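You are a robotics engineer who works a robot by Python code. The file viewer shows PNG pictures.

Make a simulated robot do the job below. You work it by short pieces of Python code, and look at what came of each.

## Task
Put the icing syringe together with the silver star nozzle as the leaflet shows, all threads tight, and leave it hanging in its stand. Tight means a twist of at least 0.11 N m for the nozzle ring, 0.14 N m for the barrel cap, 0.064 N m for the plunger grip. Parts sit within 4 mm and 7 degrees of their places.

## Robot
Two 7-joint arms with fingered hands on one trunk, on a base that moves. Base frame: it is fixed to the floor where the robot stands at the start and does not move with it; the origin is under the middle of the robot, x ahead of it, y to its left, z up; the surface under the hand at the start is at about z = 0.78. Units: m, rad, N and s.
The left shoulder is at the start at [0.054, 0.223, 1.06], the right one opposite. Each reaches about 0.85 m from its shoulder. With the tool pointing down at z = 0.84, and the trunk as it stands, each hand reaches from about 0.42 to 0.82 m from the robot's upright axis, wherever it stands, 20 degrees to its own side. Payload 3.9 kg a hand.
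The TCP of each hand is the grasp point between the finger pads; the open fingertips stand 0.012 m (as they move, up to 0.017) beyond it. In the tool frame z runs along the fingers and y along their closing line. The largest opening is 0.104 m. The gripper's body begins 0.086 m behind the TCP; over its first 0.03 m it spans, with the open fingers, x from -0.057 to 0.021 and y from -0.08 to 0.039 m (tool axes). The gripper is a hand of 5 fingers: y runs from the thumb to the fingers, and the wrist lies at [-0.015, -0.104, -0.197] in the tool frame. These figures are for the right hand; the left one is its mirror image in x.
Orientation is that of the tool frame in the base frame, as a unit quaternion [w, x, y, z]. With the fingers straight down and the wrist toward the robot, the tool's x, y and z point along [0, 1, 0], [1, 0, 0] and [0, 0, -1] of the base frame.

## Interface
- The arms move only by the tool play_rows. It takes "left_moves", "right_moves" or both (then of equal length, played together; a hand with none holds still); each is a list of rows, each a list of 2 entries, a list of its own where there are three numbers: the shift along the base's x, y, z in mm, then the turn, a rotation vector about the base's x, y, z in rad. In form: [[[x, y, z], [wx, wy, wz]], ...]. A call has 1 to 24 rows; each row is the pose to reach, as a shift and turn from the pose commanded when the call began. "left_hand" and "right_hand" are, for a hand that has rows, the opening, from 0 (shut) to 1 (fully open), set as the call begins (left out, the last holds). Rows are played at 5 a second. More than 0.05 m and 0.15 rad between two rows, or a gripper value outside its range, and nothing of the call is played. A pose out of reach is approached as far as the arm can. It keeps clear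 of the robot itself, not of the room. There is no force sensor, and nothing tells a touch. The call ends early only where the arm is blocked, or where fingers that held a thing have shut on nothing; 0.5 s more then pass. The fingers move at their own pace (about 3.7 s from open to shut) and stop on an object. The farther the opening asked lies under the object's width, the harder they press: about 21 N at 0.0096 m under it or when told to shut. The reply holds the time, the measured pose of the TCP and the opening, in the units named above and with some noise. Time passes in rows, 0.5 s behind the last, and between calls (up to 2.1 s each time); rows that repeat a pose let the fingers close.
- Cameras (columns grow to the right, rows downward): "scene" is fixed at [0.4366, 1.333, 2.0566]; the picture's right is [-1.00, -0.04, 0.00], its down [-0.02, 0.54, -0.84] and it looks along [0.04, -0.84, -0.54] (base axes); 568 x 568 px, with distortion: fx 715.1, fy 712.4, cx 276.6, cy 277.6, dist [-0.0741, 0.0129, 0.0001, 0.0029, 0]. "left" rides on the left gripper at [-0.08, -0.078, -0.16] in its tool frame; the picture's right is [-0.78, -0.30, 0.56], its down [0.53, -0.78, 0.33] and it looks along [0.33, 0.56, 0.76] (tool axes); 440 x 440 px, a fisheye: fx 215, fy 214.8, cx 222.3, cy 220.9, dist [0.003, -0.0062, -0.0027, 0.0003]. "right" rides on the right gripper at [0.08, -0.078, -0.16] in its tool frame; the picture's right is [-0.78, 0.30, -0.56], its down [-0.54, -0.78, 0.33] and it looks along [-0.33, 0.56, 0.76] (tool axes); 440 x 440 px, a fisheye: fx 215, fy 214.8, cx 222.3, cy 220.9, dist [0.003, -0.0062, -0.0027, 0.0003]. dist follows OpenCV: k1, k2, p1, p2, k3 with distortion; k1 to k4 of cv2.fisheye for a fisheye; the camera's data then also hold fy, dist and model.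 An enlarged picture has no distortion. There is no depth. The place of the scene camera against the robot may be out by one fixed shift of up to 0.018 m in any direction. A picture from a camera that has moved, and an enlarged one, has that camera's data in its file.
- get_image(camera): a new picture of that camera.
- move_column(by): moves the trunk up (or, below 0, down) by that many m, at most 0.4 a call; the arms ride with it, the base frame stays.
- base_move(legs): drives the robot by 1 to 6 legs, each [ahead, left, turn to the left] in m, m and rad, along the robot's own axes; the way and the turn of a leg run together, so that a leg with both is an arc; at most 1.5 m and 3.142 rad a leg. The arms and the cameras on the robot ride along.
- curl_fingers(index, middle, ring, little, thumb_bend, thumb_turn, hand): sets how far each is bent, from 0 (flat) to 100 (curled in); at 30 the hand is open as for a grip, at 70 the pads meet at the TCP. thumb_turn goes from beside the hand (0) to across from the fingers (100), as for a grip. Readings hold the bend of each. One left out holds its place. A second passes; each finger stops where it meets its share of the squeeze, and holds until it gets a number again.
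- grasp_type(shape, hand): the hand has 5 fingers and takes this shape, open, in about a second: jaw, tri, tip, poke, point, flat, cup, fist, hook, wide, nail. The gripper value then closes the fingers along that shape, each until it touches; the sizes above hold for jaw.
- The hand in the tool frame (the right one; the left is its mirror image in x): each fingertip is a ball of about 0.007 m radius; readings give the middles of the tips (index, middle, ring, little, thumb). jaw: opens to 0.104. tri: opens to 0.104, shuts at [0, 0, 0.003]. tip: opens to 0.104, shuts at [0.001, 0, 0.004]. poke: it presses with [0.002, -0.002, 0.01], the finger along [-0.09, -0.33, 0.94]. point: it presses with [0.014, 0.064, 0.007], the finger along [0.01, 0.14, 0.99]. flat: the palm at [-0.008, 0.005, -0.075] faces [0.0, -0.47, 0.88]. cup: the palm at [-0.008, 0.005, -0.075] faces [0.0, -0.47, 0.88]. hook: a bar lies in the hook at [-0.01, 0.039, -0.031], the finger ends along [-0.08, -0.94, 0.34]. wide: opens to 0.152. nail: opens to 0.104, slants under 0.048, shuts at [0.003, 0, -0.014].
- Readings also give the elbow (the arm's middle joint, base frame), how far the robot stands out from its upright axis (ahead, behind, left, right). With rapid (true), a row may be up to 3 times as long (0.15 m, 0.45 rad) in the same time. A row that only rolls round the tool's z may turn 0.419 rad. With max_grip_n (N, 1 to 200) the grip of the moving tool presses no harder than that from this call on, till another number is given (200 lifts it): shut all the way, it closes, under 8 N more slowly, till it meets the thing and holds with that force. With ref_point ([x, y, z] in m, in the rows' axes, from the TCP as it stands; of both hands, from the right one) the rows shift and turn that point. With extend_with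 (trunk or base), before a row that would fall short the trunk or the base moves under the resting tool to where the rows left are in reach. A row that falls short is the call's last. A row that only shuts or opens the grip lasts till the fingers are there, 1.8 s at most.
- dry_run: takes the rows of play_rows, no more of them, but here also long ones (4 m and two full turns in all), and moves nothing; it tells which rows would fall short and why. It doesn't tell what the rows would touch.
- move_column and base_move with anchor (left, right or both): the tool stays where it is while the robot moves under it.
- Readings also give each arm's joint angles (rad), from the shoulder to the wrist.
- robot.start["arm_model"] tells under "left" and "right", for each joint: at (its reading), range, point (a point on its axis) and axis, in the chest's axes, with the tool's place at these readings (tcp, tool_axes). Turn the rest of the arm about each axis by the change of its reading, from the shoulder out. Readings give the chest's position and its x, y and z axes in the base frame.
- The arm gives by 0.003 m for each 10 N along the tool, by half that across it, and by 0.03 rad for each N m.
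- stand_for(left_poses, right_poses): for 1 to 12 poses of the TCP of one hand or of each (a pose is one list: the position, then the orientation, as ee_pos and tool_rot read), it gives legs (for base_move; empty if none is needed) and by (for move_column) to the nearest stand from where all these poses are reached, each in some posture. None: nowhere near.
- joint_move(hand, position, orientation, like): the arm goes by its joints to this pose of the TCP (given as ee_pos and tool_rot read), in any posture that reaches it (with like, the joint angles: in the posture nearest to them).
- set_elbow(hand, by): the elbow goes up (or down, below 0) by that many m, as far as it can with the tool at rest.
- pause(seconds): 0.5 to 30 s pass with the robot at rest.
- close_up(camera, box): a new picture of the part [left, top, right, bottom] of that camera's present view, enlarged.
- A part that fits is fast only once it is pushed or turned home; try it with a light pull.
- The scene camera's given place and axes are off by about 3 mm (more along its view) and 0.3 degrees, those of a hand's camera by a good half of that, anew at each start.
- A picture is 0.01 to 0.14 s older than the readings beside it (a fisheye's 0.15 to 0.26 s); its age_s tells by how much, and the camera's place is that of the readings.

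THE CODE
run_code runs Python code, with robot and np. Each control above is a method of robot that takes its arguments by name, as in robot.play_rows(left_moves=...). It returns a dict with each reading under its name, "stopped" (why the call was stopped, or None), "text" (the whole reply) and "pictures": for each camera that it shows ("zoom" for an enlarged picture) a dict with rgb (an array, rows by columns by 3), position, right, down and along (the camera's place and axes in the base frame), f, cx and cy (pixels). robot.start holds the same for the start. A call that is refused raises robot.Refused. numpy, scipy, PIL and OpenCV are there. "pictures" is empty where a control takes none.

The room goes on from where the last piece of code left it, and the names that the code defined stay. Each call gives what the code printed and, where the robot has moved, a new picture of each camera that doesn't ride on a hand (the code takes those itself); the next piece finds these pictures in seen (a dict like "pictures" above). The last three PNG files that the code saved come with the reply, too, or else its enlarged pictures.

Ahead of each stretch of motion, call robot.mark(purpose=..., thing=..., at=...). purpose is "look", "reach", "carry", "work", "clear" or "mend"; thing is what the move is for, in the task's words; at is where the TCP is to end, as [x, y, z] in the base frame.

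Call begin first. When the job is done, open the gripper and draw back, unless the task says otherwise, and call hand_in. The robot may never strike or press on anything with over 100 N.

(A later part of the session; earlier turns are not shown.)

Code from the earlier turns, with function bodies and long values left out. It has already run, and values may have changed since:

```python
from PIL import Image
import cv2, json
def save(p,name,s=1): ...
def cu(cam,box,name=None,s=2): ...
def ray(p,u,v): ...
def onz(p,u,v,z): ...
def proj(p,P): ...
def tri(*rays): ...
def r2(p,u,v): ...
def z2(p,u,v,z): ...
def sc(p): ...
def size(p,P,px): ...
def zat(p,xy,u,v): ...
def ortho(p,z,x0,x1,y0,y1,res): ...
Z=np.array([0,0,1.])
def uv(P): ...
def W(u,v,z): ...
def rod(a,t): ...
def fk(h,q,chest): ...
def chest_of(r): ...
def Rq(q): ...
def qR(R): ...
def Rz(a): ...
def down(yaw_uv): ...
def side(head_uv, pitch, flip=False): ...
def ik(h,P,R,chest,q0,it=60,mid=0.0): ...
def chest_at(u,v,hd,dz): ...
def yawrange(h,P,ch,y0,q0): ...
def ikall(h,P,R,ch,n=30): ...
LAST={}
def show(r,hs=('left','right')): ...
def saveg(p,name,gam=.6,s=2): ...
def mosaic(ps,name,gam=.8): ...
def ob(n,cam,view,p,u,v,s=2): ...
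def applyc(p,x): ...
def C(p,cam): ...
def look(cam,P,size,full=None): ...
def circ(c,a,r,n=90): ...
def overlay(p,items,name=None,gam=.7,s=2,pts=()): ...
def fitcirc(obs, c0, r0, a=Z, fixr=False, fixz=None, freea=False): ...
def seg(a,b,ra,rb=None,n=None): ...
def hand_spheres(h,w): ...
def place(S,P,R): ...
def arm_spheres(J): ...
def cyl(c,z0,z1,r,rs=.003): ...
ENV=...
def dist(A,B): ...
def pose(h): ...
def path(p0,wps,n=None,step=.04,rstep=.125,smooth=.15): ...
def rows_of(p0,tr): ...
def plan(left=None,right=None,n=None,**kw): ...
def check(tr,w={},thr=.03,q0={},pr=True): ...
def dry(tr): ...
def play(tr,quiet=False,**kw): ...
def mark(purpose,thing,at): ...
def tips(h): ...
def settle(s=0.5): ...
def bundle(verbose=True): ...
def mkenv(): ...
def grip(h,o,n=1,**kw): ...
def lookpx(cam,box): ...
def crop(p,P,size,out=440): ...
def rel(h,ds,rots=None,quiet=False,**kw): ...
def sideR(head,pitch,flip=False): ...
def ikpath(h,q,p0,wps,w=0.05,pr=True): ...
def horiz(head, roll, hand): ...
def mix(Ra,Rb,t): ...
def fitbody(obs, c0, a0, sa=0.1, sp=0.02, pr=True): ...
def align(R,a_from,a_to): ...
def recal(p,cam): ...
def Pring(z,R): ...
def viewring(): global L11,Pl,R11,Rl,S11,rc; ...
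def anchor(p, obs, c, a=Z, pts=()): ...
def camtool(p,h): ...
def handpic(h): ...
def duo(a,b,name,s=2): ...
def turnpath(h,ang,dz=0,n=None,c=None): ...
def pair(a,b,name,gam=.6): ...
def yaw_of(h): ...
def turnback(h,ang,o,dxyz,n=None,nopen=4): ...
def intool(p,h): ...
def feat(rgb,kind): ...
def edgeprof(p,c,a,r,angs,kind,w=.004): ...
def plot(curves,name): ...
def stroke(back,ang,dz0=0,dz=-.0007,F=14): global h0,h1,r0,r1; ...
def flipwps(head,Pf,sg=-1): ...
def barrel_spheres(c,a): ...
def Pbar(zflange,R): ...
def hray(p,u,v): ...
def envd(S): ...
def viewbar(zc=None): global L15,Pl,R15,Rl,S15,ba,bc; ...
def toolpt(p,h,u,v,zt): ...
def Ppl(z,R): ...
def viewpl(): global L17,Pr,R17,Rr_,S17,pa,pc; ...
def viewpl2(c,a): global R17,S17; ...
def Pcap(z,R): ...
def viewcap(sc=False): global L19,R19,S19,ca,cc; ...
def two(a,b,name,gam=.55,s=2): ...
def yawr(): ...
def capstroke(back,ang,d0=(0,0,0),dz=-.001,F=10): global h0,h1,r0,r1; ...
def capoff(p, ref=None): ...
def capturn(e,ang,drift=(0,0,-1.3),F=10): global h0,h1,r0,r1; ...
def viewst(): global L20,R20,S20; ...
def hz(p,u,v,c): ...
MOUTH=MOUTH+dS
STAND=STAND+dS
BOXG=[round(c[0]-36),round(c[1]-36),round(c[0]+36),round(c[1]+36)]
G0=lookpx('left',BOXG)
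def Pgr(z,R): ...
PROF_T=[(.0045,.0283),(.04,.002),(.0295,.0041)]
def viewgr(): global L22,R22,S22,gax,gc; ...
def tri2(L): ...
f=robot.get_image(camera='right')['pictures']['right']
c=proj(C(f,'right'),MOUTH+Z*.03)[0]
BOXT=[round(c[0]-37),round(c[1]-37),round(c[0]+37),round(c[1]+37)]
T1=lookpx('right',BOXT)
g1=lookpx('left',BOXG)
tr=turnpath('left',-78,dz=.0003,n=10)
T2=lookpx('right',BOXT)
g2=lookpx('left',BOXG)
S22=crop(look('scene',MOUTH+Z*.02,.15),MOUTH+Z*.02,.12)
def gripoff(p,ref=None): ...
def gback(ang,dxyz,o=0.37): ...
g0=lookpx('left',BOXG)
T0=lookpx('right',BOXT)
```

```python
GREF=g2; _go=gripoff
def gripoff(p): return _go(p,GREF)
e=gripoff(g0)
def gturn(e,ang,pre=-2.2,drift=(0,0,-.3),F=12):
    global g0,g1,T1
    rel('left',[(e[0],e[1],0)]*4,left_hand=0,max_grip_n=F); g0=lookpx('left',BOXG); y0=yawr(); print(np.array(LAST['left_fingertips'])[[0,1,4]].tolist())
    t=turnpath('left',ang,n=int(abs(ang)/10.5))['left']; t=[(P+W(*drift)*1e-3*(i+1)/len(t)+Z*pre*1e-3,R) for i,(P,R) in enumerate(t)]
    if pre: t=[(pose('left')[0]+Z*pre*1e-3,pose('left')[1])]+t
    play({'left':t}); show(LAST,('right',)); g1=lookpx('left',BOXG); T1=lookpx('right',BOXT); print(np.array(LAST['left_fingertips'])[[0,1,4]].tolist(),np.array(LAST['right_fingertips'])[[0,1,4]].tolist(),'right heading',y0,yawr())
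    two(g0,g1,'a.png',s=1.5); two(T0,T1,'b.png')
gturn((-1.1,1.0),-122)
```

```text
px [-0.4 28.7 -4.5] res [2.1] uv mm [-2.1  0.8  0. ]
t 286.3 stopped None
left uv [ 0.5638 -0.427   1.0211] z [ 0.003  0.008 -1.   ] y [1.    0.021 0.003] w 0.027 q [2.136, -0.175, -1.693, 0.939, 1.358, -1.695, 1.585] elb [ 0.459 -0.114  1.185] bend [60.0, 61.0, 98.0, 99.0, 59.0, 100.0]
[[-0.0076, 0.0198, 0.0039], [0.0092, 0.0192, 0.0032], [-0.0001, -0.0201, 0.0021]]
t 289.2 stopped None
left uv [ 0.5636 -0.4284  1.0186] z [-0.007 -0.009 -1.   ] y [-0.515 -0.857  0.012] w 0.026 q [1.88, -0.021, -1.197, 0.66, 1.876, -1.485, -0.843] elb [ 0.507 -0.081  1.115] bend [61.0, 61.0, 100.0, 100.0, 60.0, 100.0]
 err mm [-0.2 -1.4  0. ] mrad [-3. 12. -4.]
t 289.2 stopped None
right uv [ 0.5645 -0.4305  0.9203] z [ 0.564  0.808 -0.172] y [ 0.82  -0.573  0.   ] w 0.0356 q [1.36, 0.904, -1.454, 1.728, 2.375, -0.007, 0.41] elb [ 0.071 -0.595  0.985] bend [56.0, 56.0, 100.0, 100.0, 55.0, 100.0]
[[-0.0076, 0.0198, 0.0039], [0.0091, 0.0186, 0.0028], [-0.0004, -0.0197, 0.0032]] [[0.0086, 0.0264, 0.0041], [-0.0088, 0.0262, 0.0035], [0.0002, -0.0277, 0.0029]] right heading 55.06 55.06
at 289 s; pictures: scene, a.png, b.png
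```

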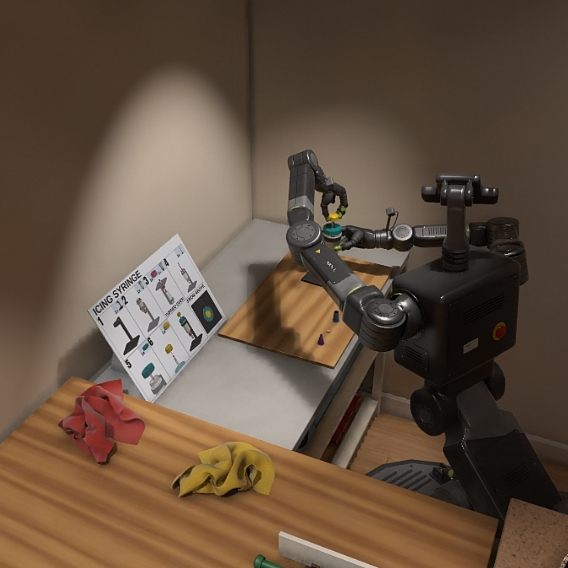

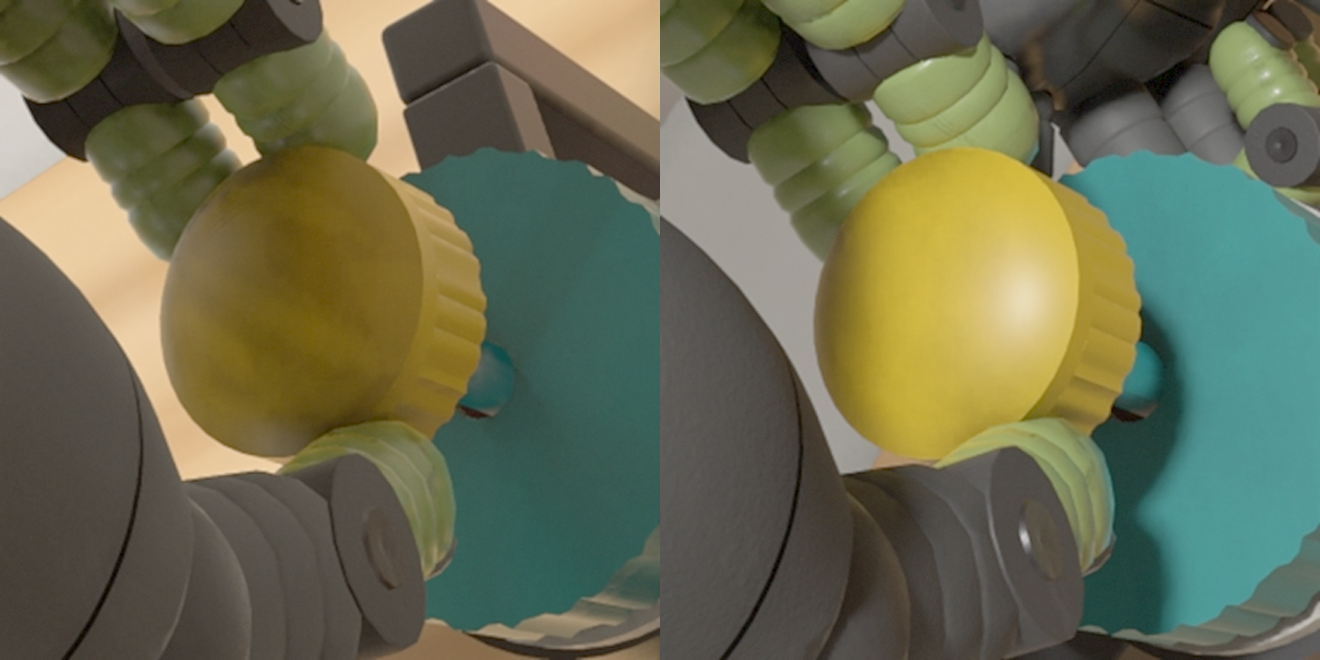

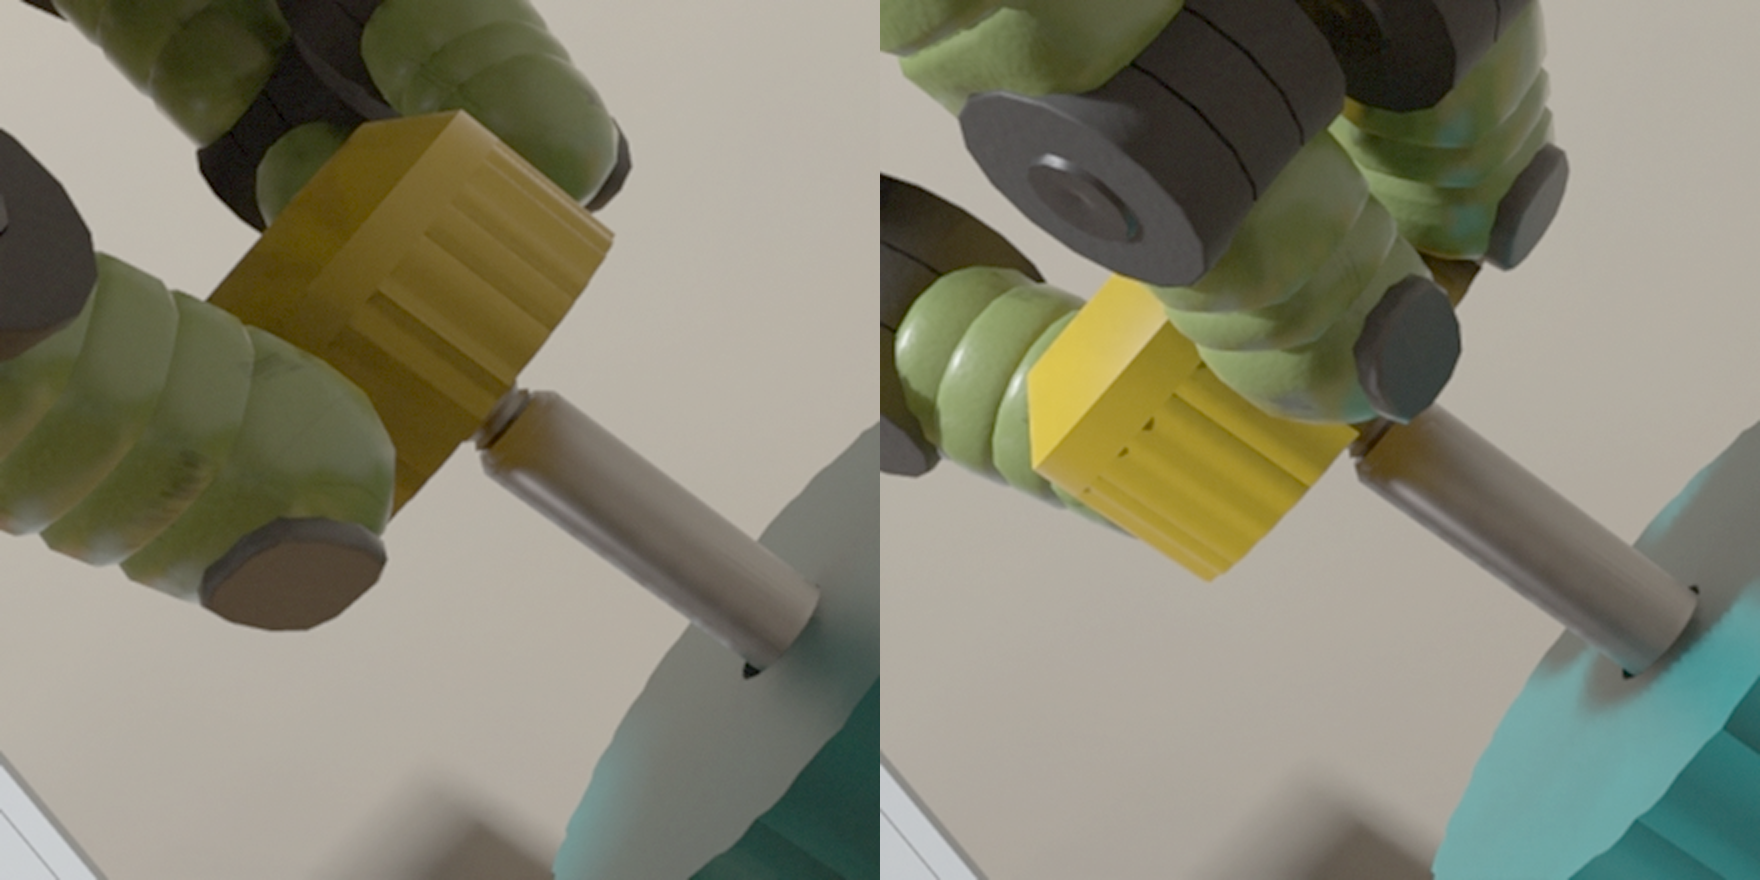

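```python
def cr(p,x,y,w=110,s=6):
    im=overlay(p,[],gam=.55); return cv2.resize(im[y-w//2:y+w//2,x-w//2:x+w//2],None,fx=s,fy=s,interpolation=cv2.INTER_CUBIC)
Image.fromarray(np.hstack([cr(T2,475,455),cr(T1,475,455)])).save('a.png')
def shift(a,b,x,y,w):
    g=lambda p: cv2.resize(p['rgb'][...,2].astype(np.float32),None,fx=8,fy=8,interpolation=cv2.INTER_CUBIC)
    A,B=g(a),g(b); x,y,w=x*4,y*4,w*4; r=cv2.matchTemplate(B[y-w-80:y+w+80,x-w-80:x+w+80],A[y-w:y+w,x-w:x+w],cv2.TM_CCOEFF_NORMED); _,m,_,l=cv2.minMaxLoc(r); return (np.array(l)-80)/4,round(m,3)
ax=np.array([.82,.57])
for nm,(x,y,w) in dict(gripcorner=(332,566,25),rimcorner=(160,455,14),shoulder=(488,468,13)).items():
    d,m=shift(T2,T1,x,y,w); print(nm,d,m,'along',(d@ax).round(1))
```

```text
gripcorner [-0.25  9.25] 0.991 along 5.1
rimcorner [-1.5   8.75] 0.876 along 3.8
shoulder [-3.5   6.25] 0.999 along 0.7
at 289 s; pictures: a.png
```

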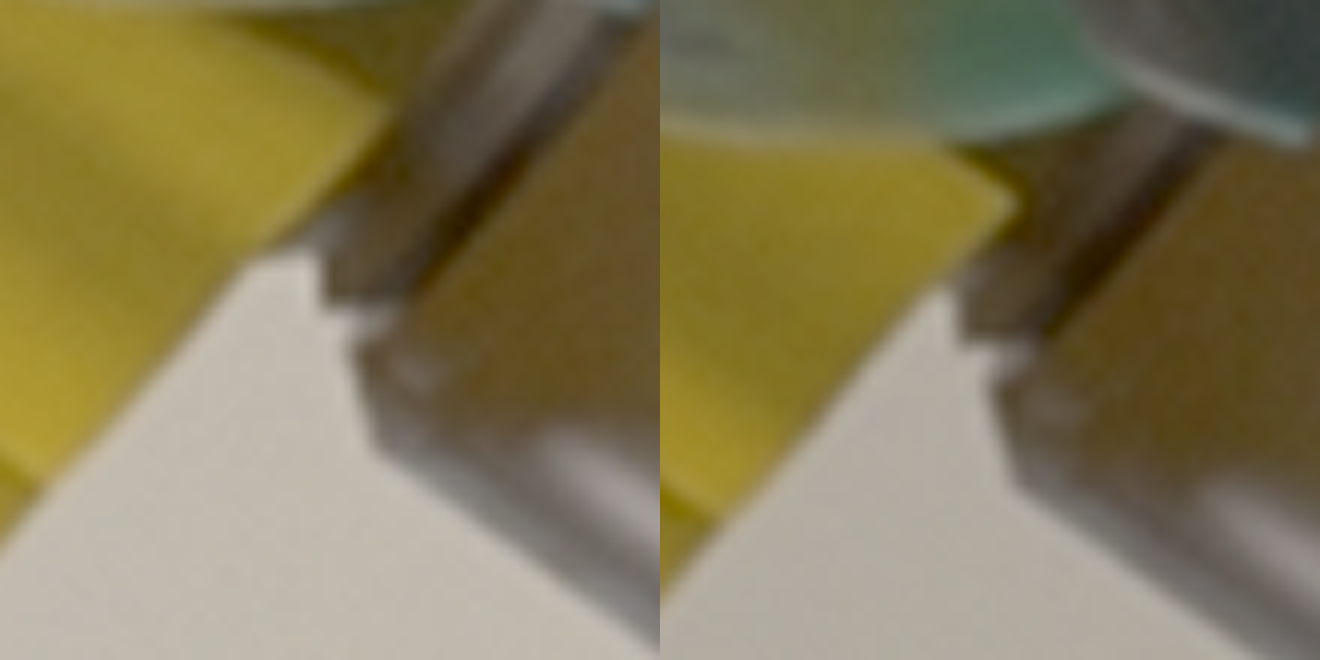

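```python
TE=[T2,T1]
def gstroke(pre=-2.0,up=2.0,ang=122,d=(0,0)):
    global g0,T0,e
    gback(ang,(d[0],d[1],up)); g0=lookpx('left',BOXG); T0=lookpx('right',BOXT); e=gripoff(g0)
    if np.linalg.norm(e)>4: two(GREF,g0,'a.png'); return
    gturn(e*.6,-ang,pre=pre); TE.append(T1)
    for nm,(x,y,w) in dict(gripcorner=(332,566,25),shoulder=(488,468,13)).items():
        print(nm,[(lambda d,m:((d@ax).round(1),m))(*shift(T2,t,x,y,w)) for t in TE[1:]])
    Image.fromarray(np.hstack([cr(t,475,455,110,4) for t in TE[-3:]])).save('c.png')
gstroke(up=2.4,d=(0,-.5))
```

```text
t 291.8 stopped None
left uv [ 0.5644 -0.4284  1.0215] z [-0.007 -0.    -1.   ] y [ 1.     0.021 -0.007] w 0.0394 q [2.128, -0.171, -1.681, 0.934, 1.356, -1.695, 1.583] elb [ 0.461 -0.112  1.185] bend [56.0, 55.0, 95.0, 96.0, 55.0, 100.0]
 err mm [0.8 0.5 0.5] mrad [-0.  7.  3.]
px [ 4.1 23.5 -4.1] res [2.] uv mm [-1.9  0.3  0. ]
t 293.1 stopped None
left uv [ 0.5637 -0.4277  1.0216] z [-0.011  0.002 -1.   ] y [ 1.     0.019 -0.011] w 0.0255 q [2.129, -0.171, -1.681, 0.937, 1.358, -1.696, 1.58] elb [ 0.46  -0.108  1.186] bend [60.0, 61.0, 97.0, 98.0, 60.0, 100.0]
[[-0.0092, 0.0199, 0.0039], [0.0093, 0.0192, 0.0045], [0.0001, -0.0198, 0.0033]]
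t 295.9 stopped None
left uv [ 0.5637 -0.4285  1.0185] z [ 0.008  0.003 -1.   ] y [-0.512 -0.859 -0.007] w 0.0251 q [1.897, -0.024, -1.241, 0.66, 1.901, -1.477, -0.838] elb [ 0.509 -0.085  1.124] bend [61.0, 62.0, 100.0, 100.0, 60.0, 100.0]
 err mm [ 0.  -0.9 -0.8] mrad [-4. -1.  2.]
t 295.9 stopped None
right uv [ 0.5645 -0.4307  0.9203] z [ 0.565  0.807 -0.172] y [ 0.819 -0.574 -0.001] w 0.0355 q [1.356, 0.902, -1.45, 1.724, 2.374, -0.009, 0.41] elb [ 0.071 -0.597  0.985] bend [56.0, 56.0, 100.0, 100.0, 55.0, 100.0]
[[-0.0088, 0.0187, 0.0043], [0.009, 0.0172, 0.0036], [0.0001, -0.0198, 0.0033]] [[0.0079, 0.0249, 0.0037], [-0.0077, 0.0256, 0.0046], [0.0002, -0.0277, 0.0029]] right heading 54.91 54.99
gripcorner [(np.float64(5.1), 0.991), (np.float64(9.9), 0.99)]
shoulder [(np.float64(0.7), 0.999), (np.float64(1.6), 0.994)]
at 296 s; pictures: scene, a.png, b.png, c.png
```

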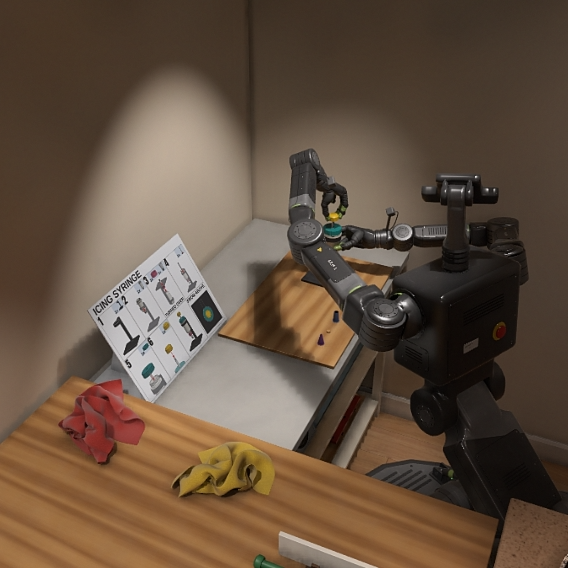

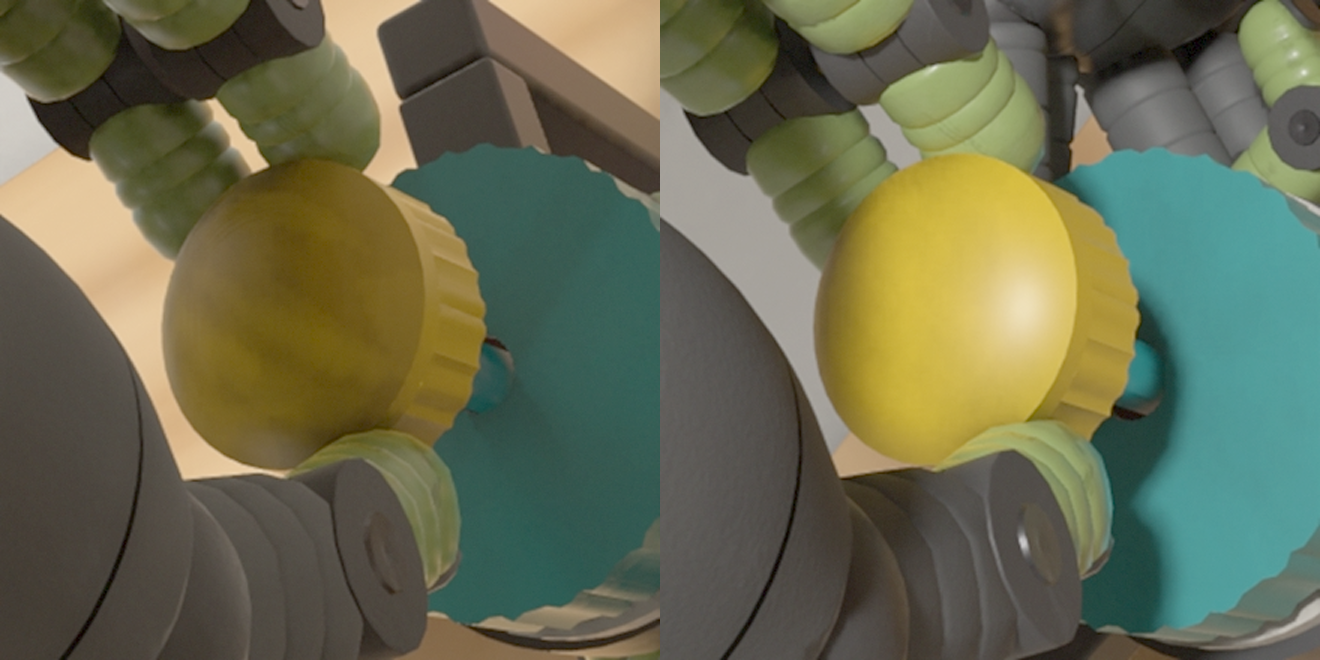

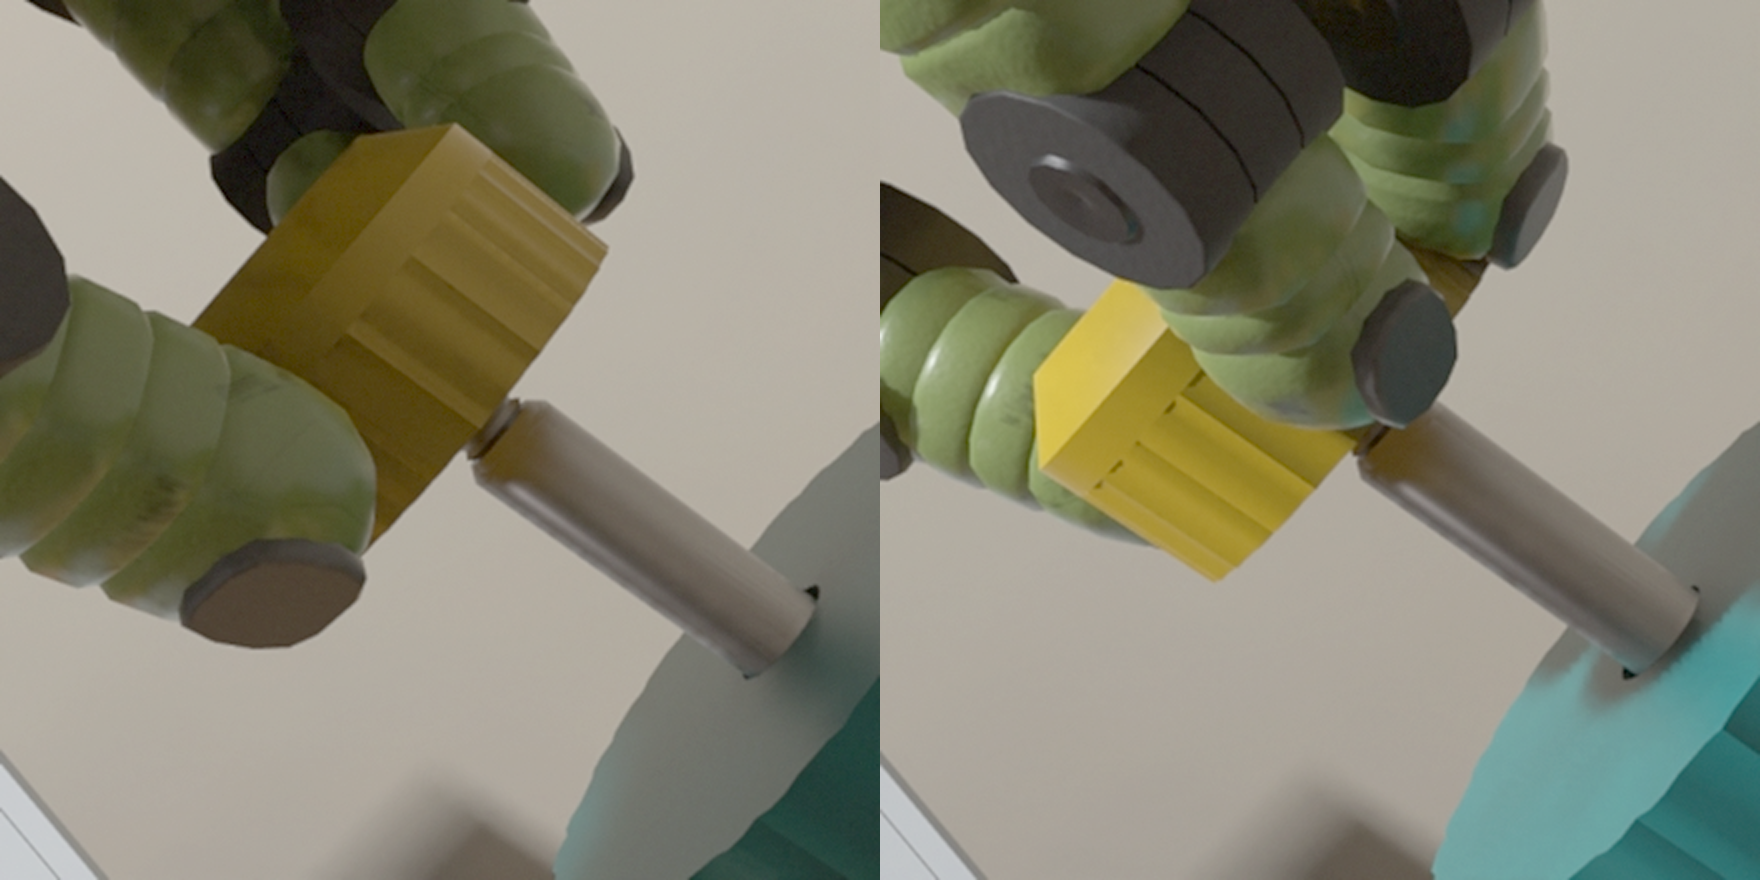

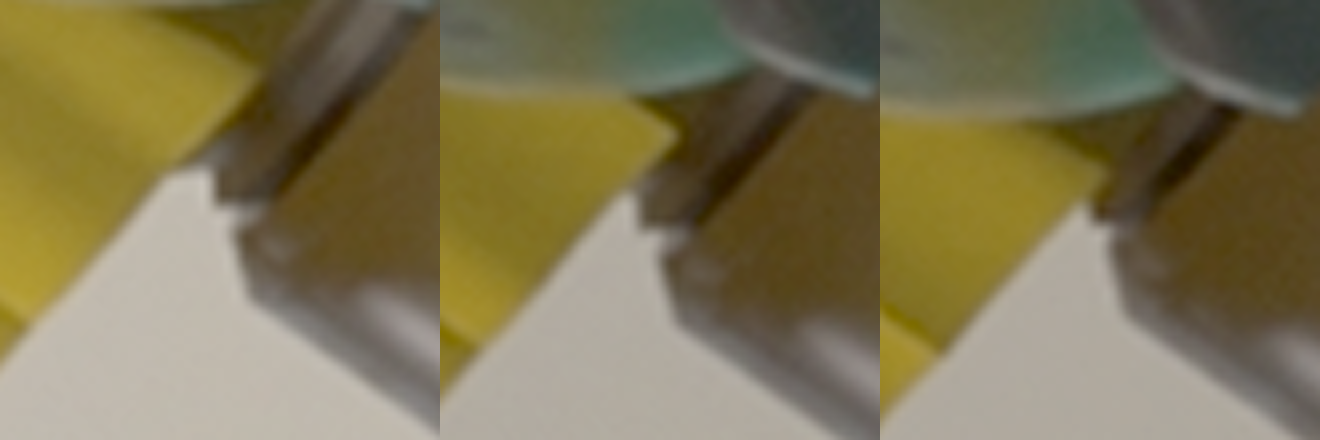

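```python
gstroke(up=2.1,d=(-.3,0))
```

```text
t 298.5 stopped None
left uv [ 0.5605 -0.4274  1.0205] z [-0.006 -0.008 -1.   ] y [ 1.     0.019 -0.006] w 0.039 q [2.107, -0.157, -1.635, 0.965, 1.307, -1.717, 1.597] elb [ 0.464 -0.11   1.179] bend [55.0, 55.0, 95.0, 96.0, 54.0, 100.0]
 err mm [-2.8  1.1 -0.1] mrad [-8.  6. -2.]
px [ 7.7  1.8 -5.6] res [2.9] uv mm [-0.5 -0.6  0. ]
t 300.5 stopped None
left uv [ 0.562  -0.4288  1.0209] z [-0.003 -0.005 -1.   ] y [ 1.     0.011 -0.003] w 0.0271 q [2.107, -0.162, -1.637, 0.96, 1.307, -1.716, 1.59] elb [ 0.465 -0.11   1.179] bend [60.0, 61.0, 100.0, 100.0, 59.0, 100.0]
[[-0.0084, 0.021, 0.0044], [0.0091, 0.0183, 0.0034], [-0.0003, -0.0196, 0.0021]]
t 303.4 stopped None
left uv [ 0.5625 -0.4289  1.0207] z [-0.008  0.003 -1.   ] y [-0.517 -0.856  0.002] w 0.0261 q [1.888, -0.028, -1.223, 0.649, 1.897, -1.485, -0.841] elb [ 0.509 -0.083  1.123] bend [61.0, 62.0, 100.0, 100.0, 59.0, 100.0]
 err mm [ 0.6 -0.1  2.1] mrad [-3.  5.  4.]
t 303.4 stopped None
right uv [ 0.5645 -0.4305  0.9205] z [ 0.567  0.805 -0.172] y [ 0.817 -0.576 -0.001] w 0.0355 q [1.353, 0.902, -1.447, 1.724, 2.37, -0.01, 0.41] elb [ 0.075 -0.599  0.984] bend [56.0, 56.0, 100.0, 100.0, 55.0, 100.0]
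[[-0.0089, 0.019, 0.0038], [0.0092, 0.0174, 0.0037], [0.0013, -0.0203, 0.0021]] [[0.0079, 0.0249, 0.0037], [-0.0077, 0.0256, 0.0046], [0.0002, -0.0277, 0.0029]] right heading 54.9 54.83
gripcorner [(np.float64(5.1), 0.991), (np.float64(9.9), 0.99), (np.float64(14.7), 0.926)]
shoulder [(np.float64(0.7), 0.999), (np.float64(1.6), 0.994), (np.float64(-0.3), 0.988)]
at 303 s; pictures: scene, a.png, b.png, c.png
```

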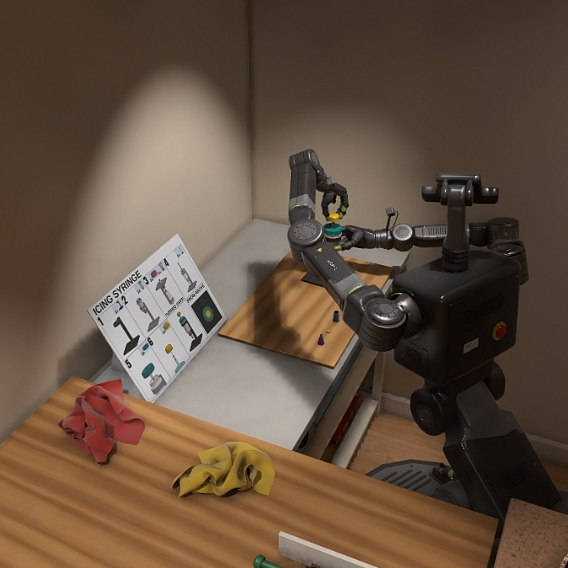

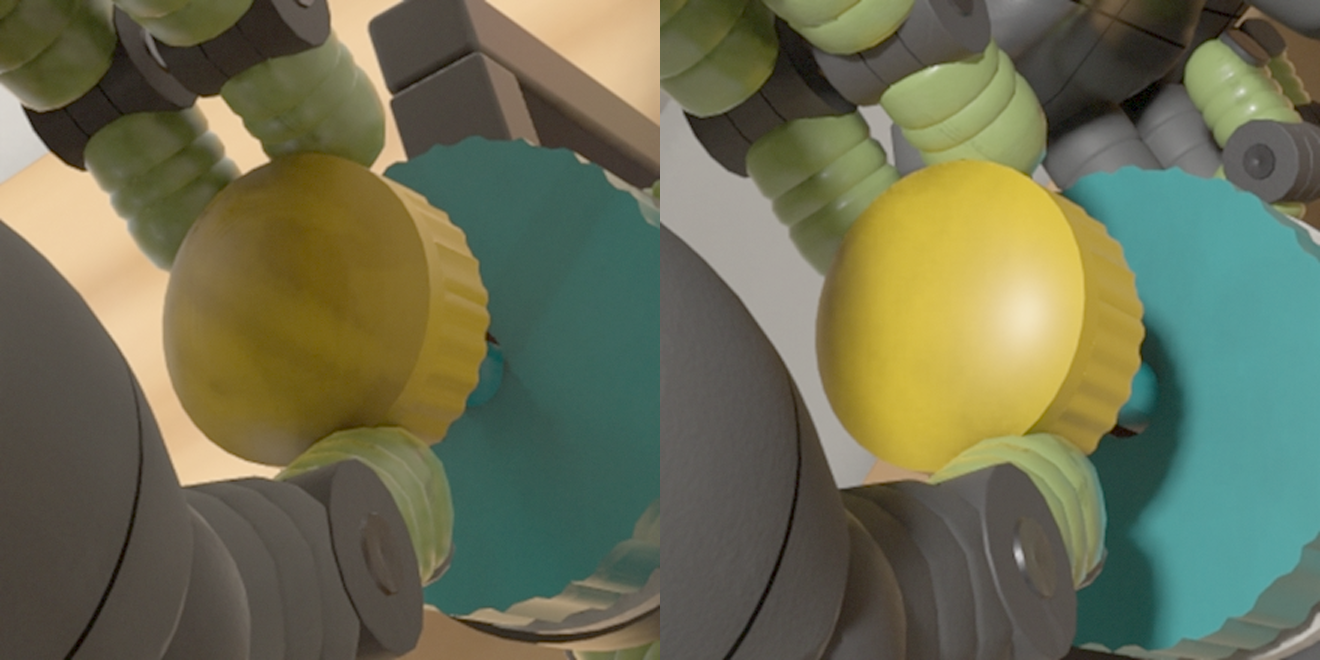

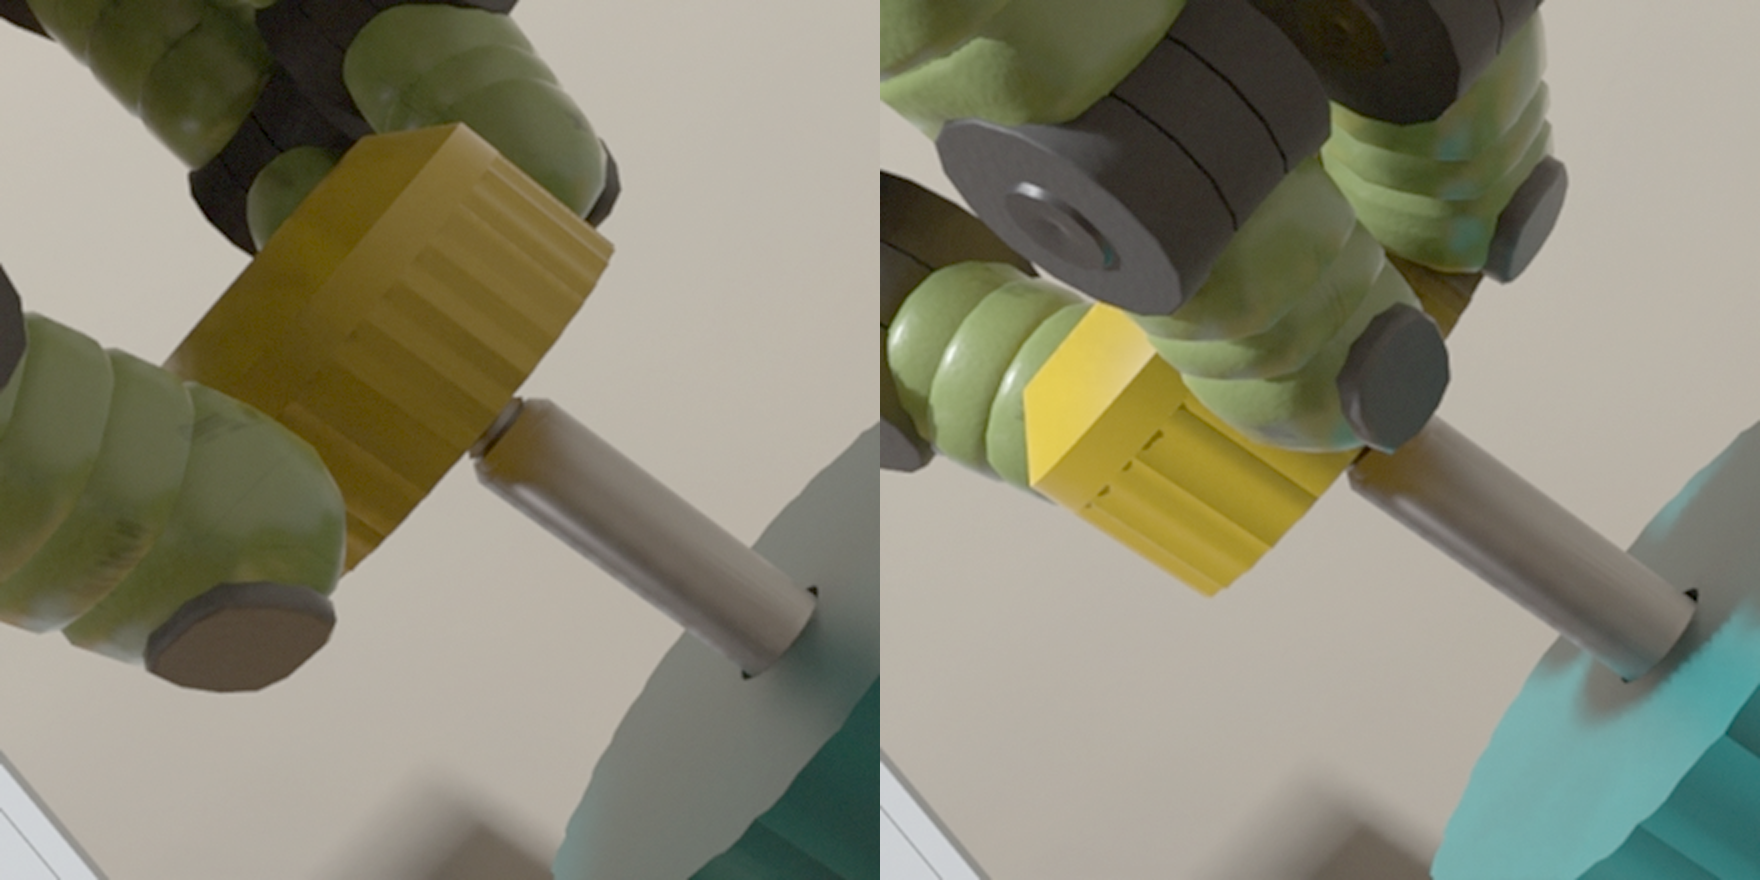

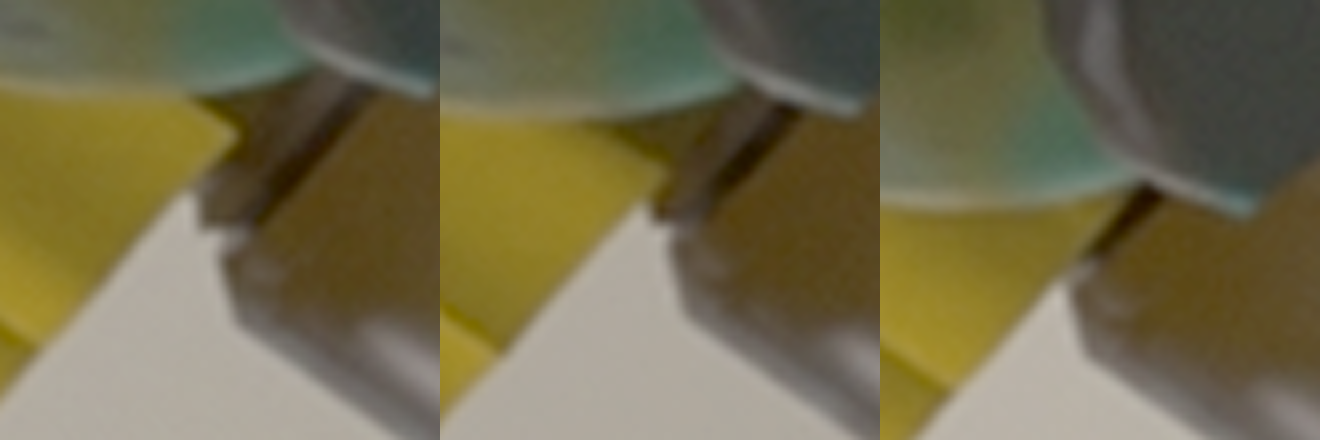

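```python
gstroke(up=2.0,d=(.6,-.3))
```

```text
t 306.1 stopped None
left uv [ 0.5615 -0.4278  1.0209] z [-0.006  0.002 -1.   ] y [ 1.     0.024 -0.006] w 0.0393 q [2.119, -0.171, -1.665, 0.942, 1.335, -1.709, 1.59] elb [ 0.46  -0.113  1.181] bend [55.0, 56.0, 95.0, 96.0, 54.0, 100.0]
 err mm [-1.6  1.4 -1.8] mrad [2. 6. 9.]
px [-20.1  -9.2  -4.9] res [5.] uv mm [ 1.5  1.4 -0. ]
t 307.4 stopped None
left uv [ 0.5635 -0.4281  1.0196] z [-0.007  0.004 -1.   ] y [ 1.     0.023 -0.007] w 0.0254 q [2.117, -0.171, -1.665, 0.939, 1.333, -1.705, 1.583] elb [ 0.461 -0.11   1.184] bend [62.0, 61.0, 97.0, 98.0, 60.0, 100.0]
[[-0.0077, 0.0183, 0.0041], [0.0095, 0.0198, 0.0032], [0.0001, -0.0206, 0.0024]]
t 310.3 stopped None
left uv [ 0.5639 -0.4278  1.0191] z [-0.002  0.002 -1.   ] y [-0.519 -0.855 -0.001] w 0.024 q [1.881, -0.024, -1.21, 0.654, 1.88, -1.491, -0.846] elb [ 0.508 -0.08   1.122] bend [62.0, 62.0, 100.0, 100.0, 59.0, 100.0]
 err mm [0.4 0.3 1.8] mrad [ -1.   9. -10.]
t 310.3 stopped None
right uv [ 0.5645 -0.4305  0.9204] z [ 0.565  0.807 -0.172] y [ 0.819 -0.574 -0.001] w 0.0353 q [1.353, 0.901, -1.449, 1.723, 2.37, -0.009, 0.41] elb [ 0.073 -0.599  0.984] bend [56.0, 56.0, 100.0, 100.0, 55.0, 100.0]
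[[-0.0092, 0.0172, 0.0041], [0.0102, 0.0177, 0.0037], [-0.0003, -0.0198, 0.002]] [[0.0093, 0.025, 0.004], [-0.0089, 0.025, 0.0033], [0.0002, -0.0277, 0.0029]] right heading 54.88 54.99
gripcorner [(np.float64(5.1), 0.991), (np.float64(9.9), 0.99), (np.float64(14.7), 0.926), (np.float64(15.3), 0.985)]
shoulder [(np.float64(0.7), 0.999), (np.float64(1.6), 0.994), (np.float64(-0.3), 0.988), (np.float64(0.3), 0.995)]
at 310 s; pictures: scene, a.png, b.png, c.png
```

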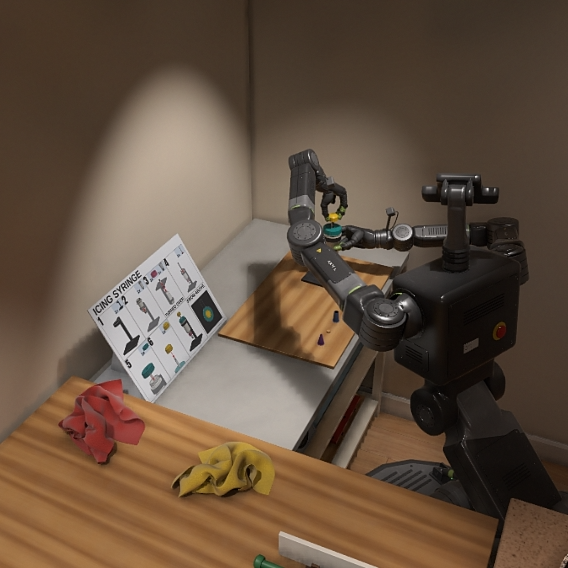

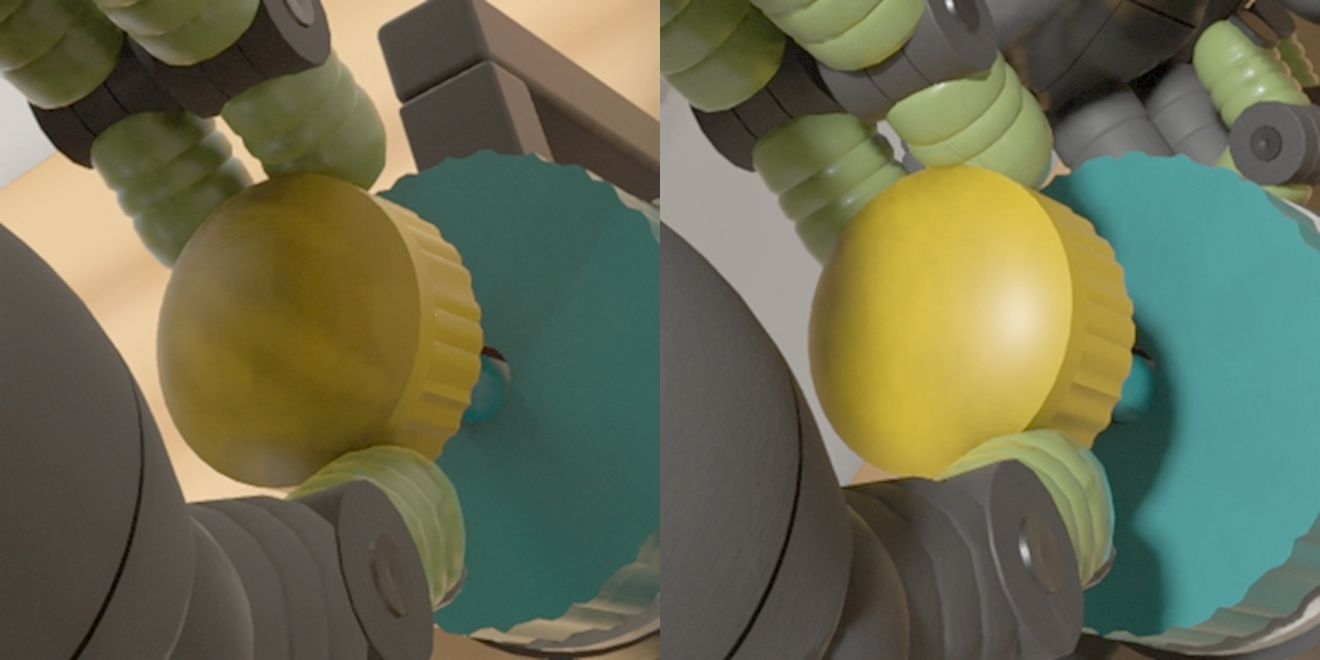

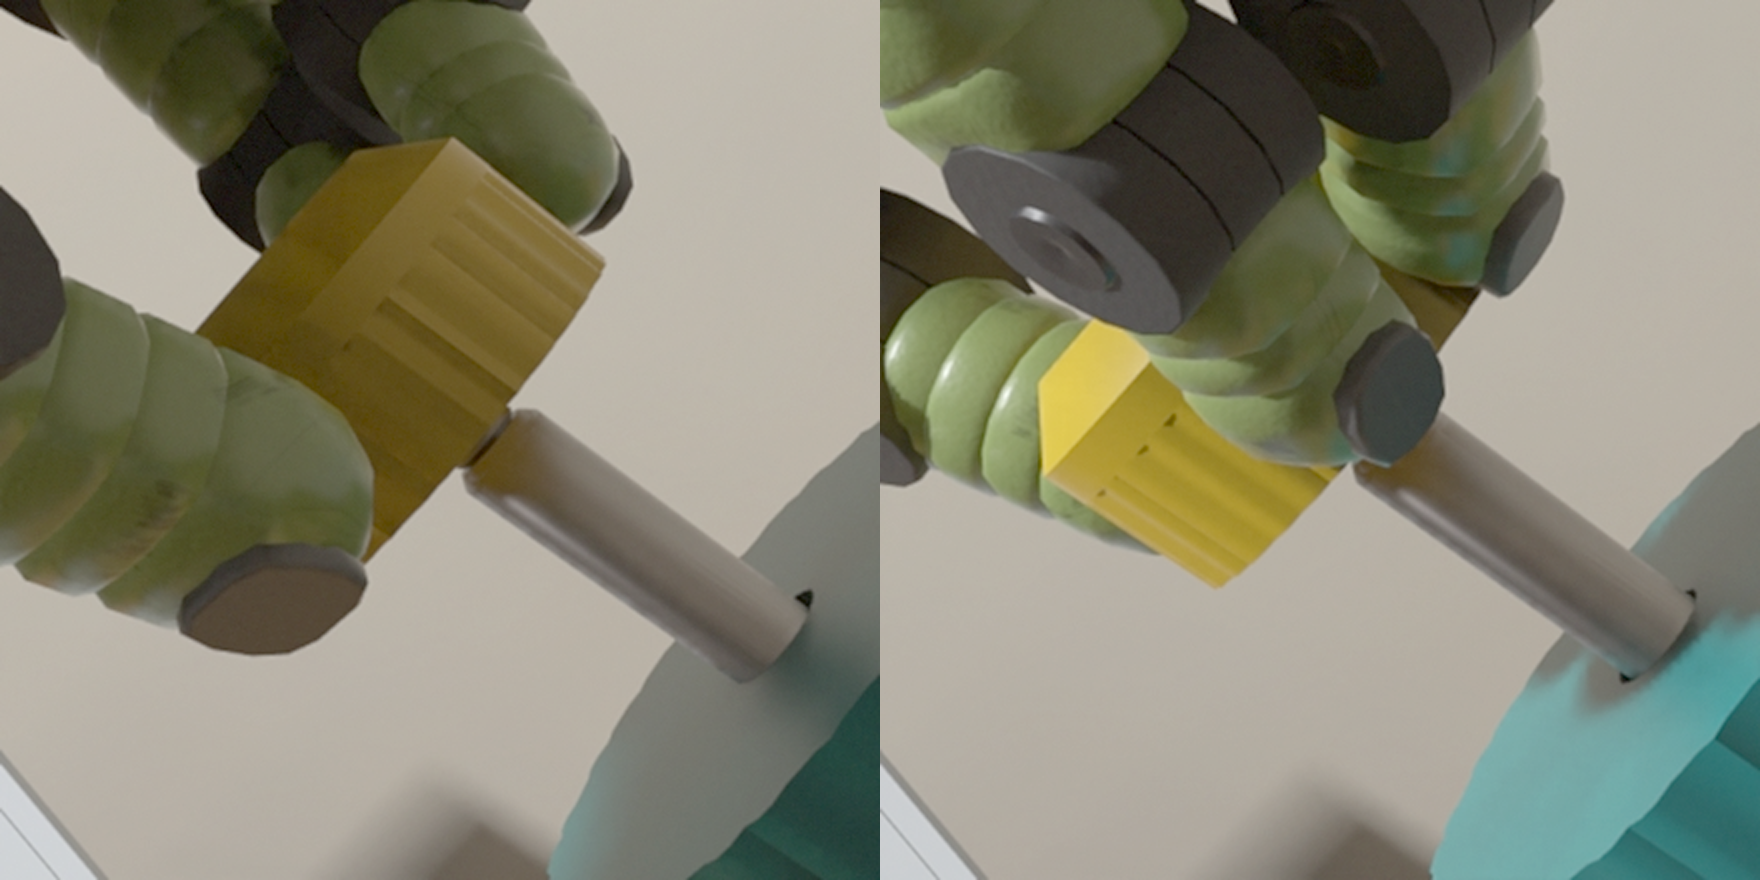

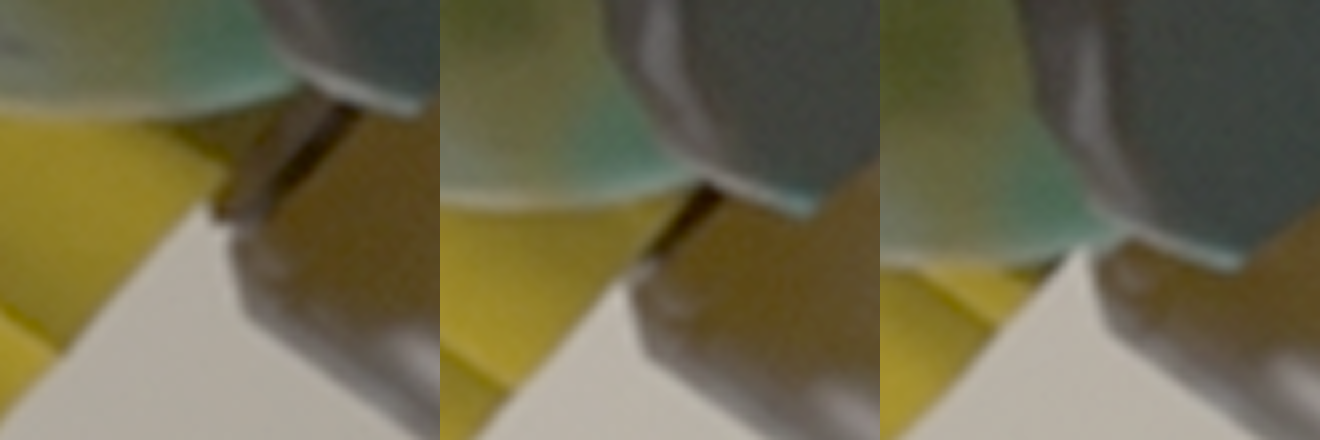

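```python
ENV['cap']=cyl(STAND,0.968,0.983,.0283); ENV['rod']=cyl(STAND,0.983,1.045,.004)
Pl,Rl=pose('left'); Pr,Rr_=pose('right'); print(uv(Pl),uv(Pr))
Rh=sideR(55,6); AX=lambda z: np.r_[MOUTH[:2],z]
Rl1=down(-28); PlH=np.r_[Pl[:2],1.056]; H=AX(1.012)-Rh[:,2]*.003
wr=[(Pr-Rr_[:,2]*.058,Rr_,.025),(H-Rh[:,2]*.06,Rh,.035),(H-Rh[:,2]*.02,Rh,.02),(H,Rh,.012)]
trr=[(Pr,Rr_)]*2+path((Pr,Rr_),wr); tl=path((Pl,Rl1),[(PlH,Rl1)],n=5); tl+=[tl[-1]]*(len(trr)-5)
ql=ikpath('left',LAST['left_joint angles'],(Pl,Rl),[(Pl,Rl1)],.04)
check({'left':tl,'right':trr},{'right':.05},q0={'left':ql})
SR=place(hand_spheres('right',.004),H,Rh); print({k:round(v,4) for k,v in envd(SR).items() if v<.03})
print([round(dist(place(hand_spheres('left',w),PlH,down(y)),SR),4) for w in (.026,.04) for y in (-28,-50,-75,-100)])
dry({'right':trr})
```

```text
[ 0.5639 -0.4278  1.0191] [ 0.5645 -0.4305  0.9204]
left 15 err 0.000 [ 2.08  0.02 -1.59  1.19  1.3  -1.46  1.22] elb [ 0.5  -0.07  1.17] {'rod': 0.014, 'cap': 0.024}
rows 12 ikerr 0.0000 {('left', 'rod'): (0.0067, 0), ('right', 'standring'): (0.0047, 0), ('right', 'post'): (0.0119, 0), ('right', 'rod'): (0.0193, 11), ('right', 'barrel'): (-0.0007, 1), ('right', 'cap'): (0.0064, 11), 'LR': (0.0157, 11)} {'left': [2.16, -0.01, -1.61, 1.11, 1.39, -1.47, 1.17], 'right': [1.44, 0.93, -1.32, 1.79, 1.46, -0.13, 1.45]}
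{'standring': 0.0157, 'rod': -0.0035, 'barrel': 0.0133, 'cap': 0.0064}
[0.0137, 0.0107, 0.0101, 0.0094, 0.016, 0.0108, 0.0077, 0.0073]
every row is in reach
right fingertips at the last pose, as now bent (base frame): [[0.378, -0.627, 1.02], [0.377, -0.628, 1.002], [0.301, -0.643, 0.993], [0.295, -0.644, 0.982], [0.348, -0.584, 1.011]]
at 310 s; pictures: scene
```

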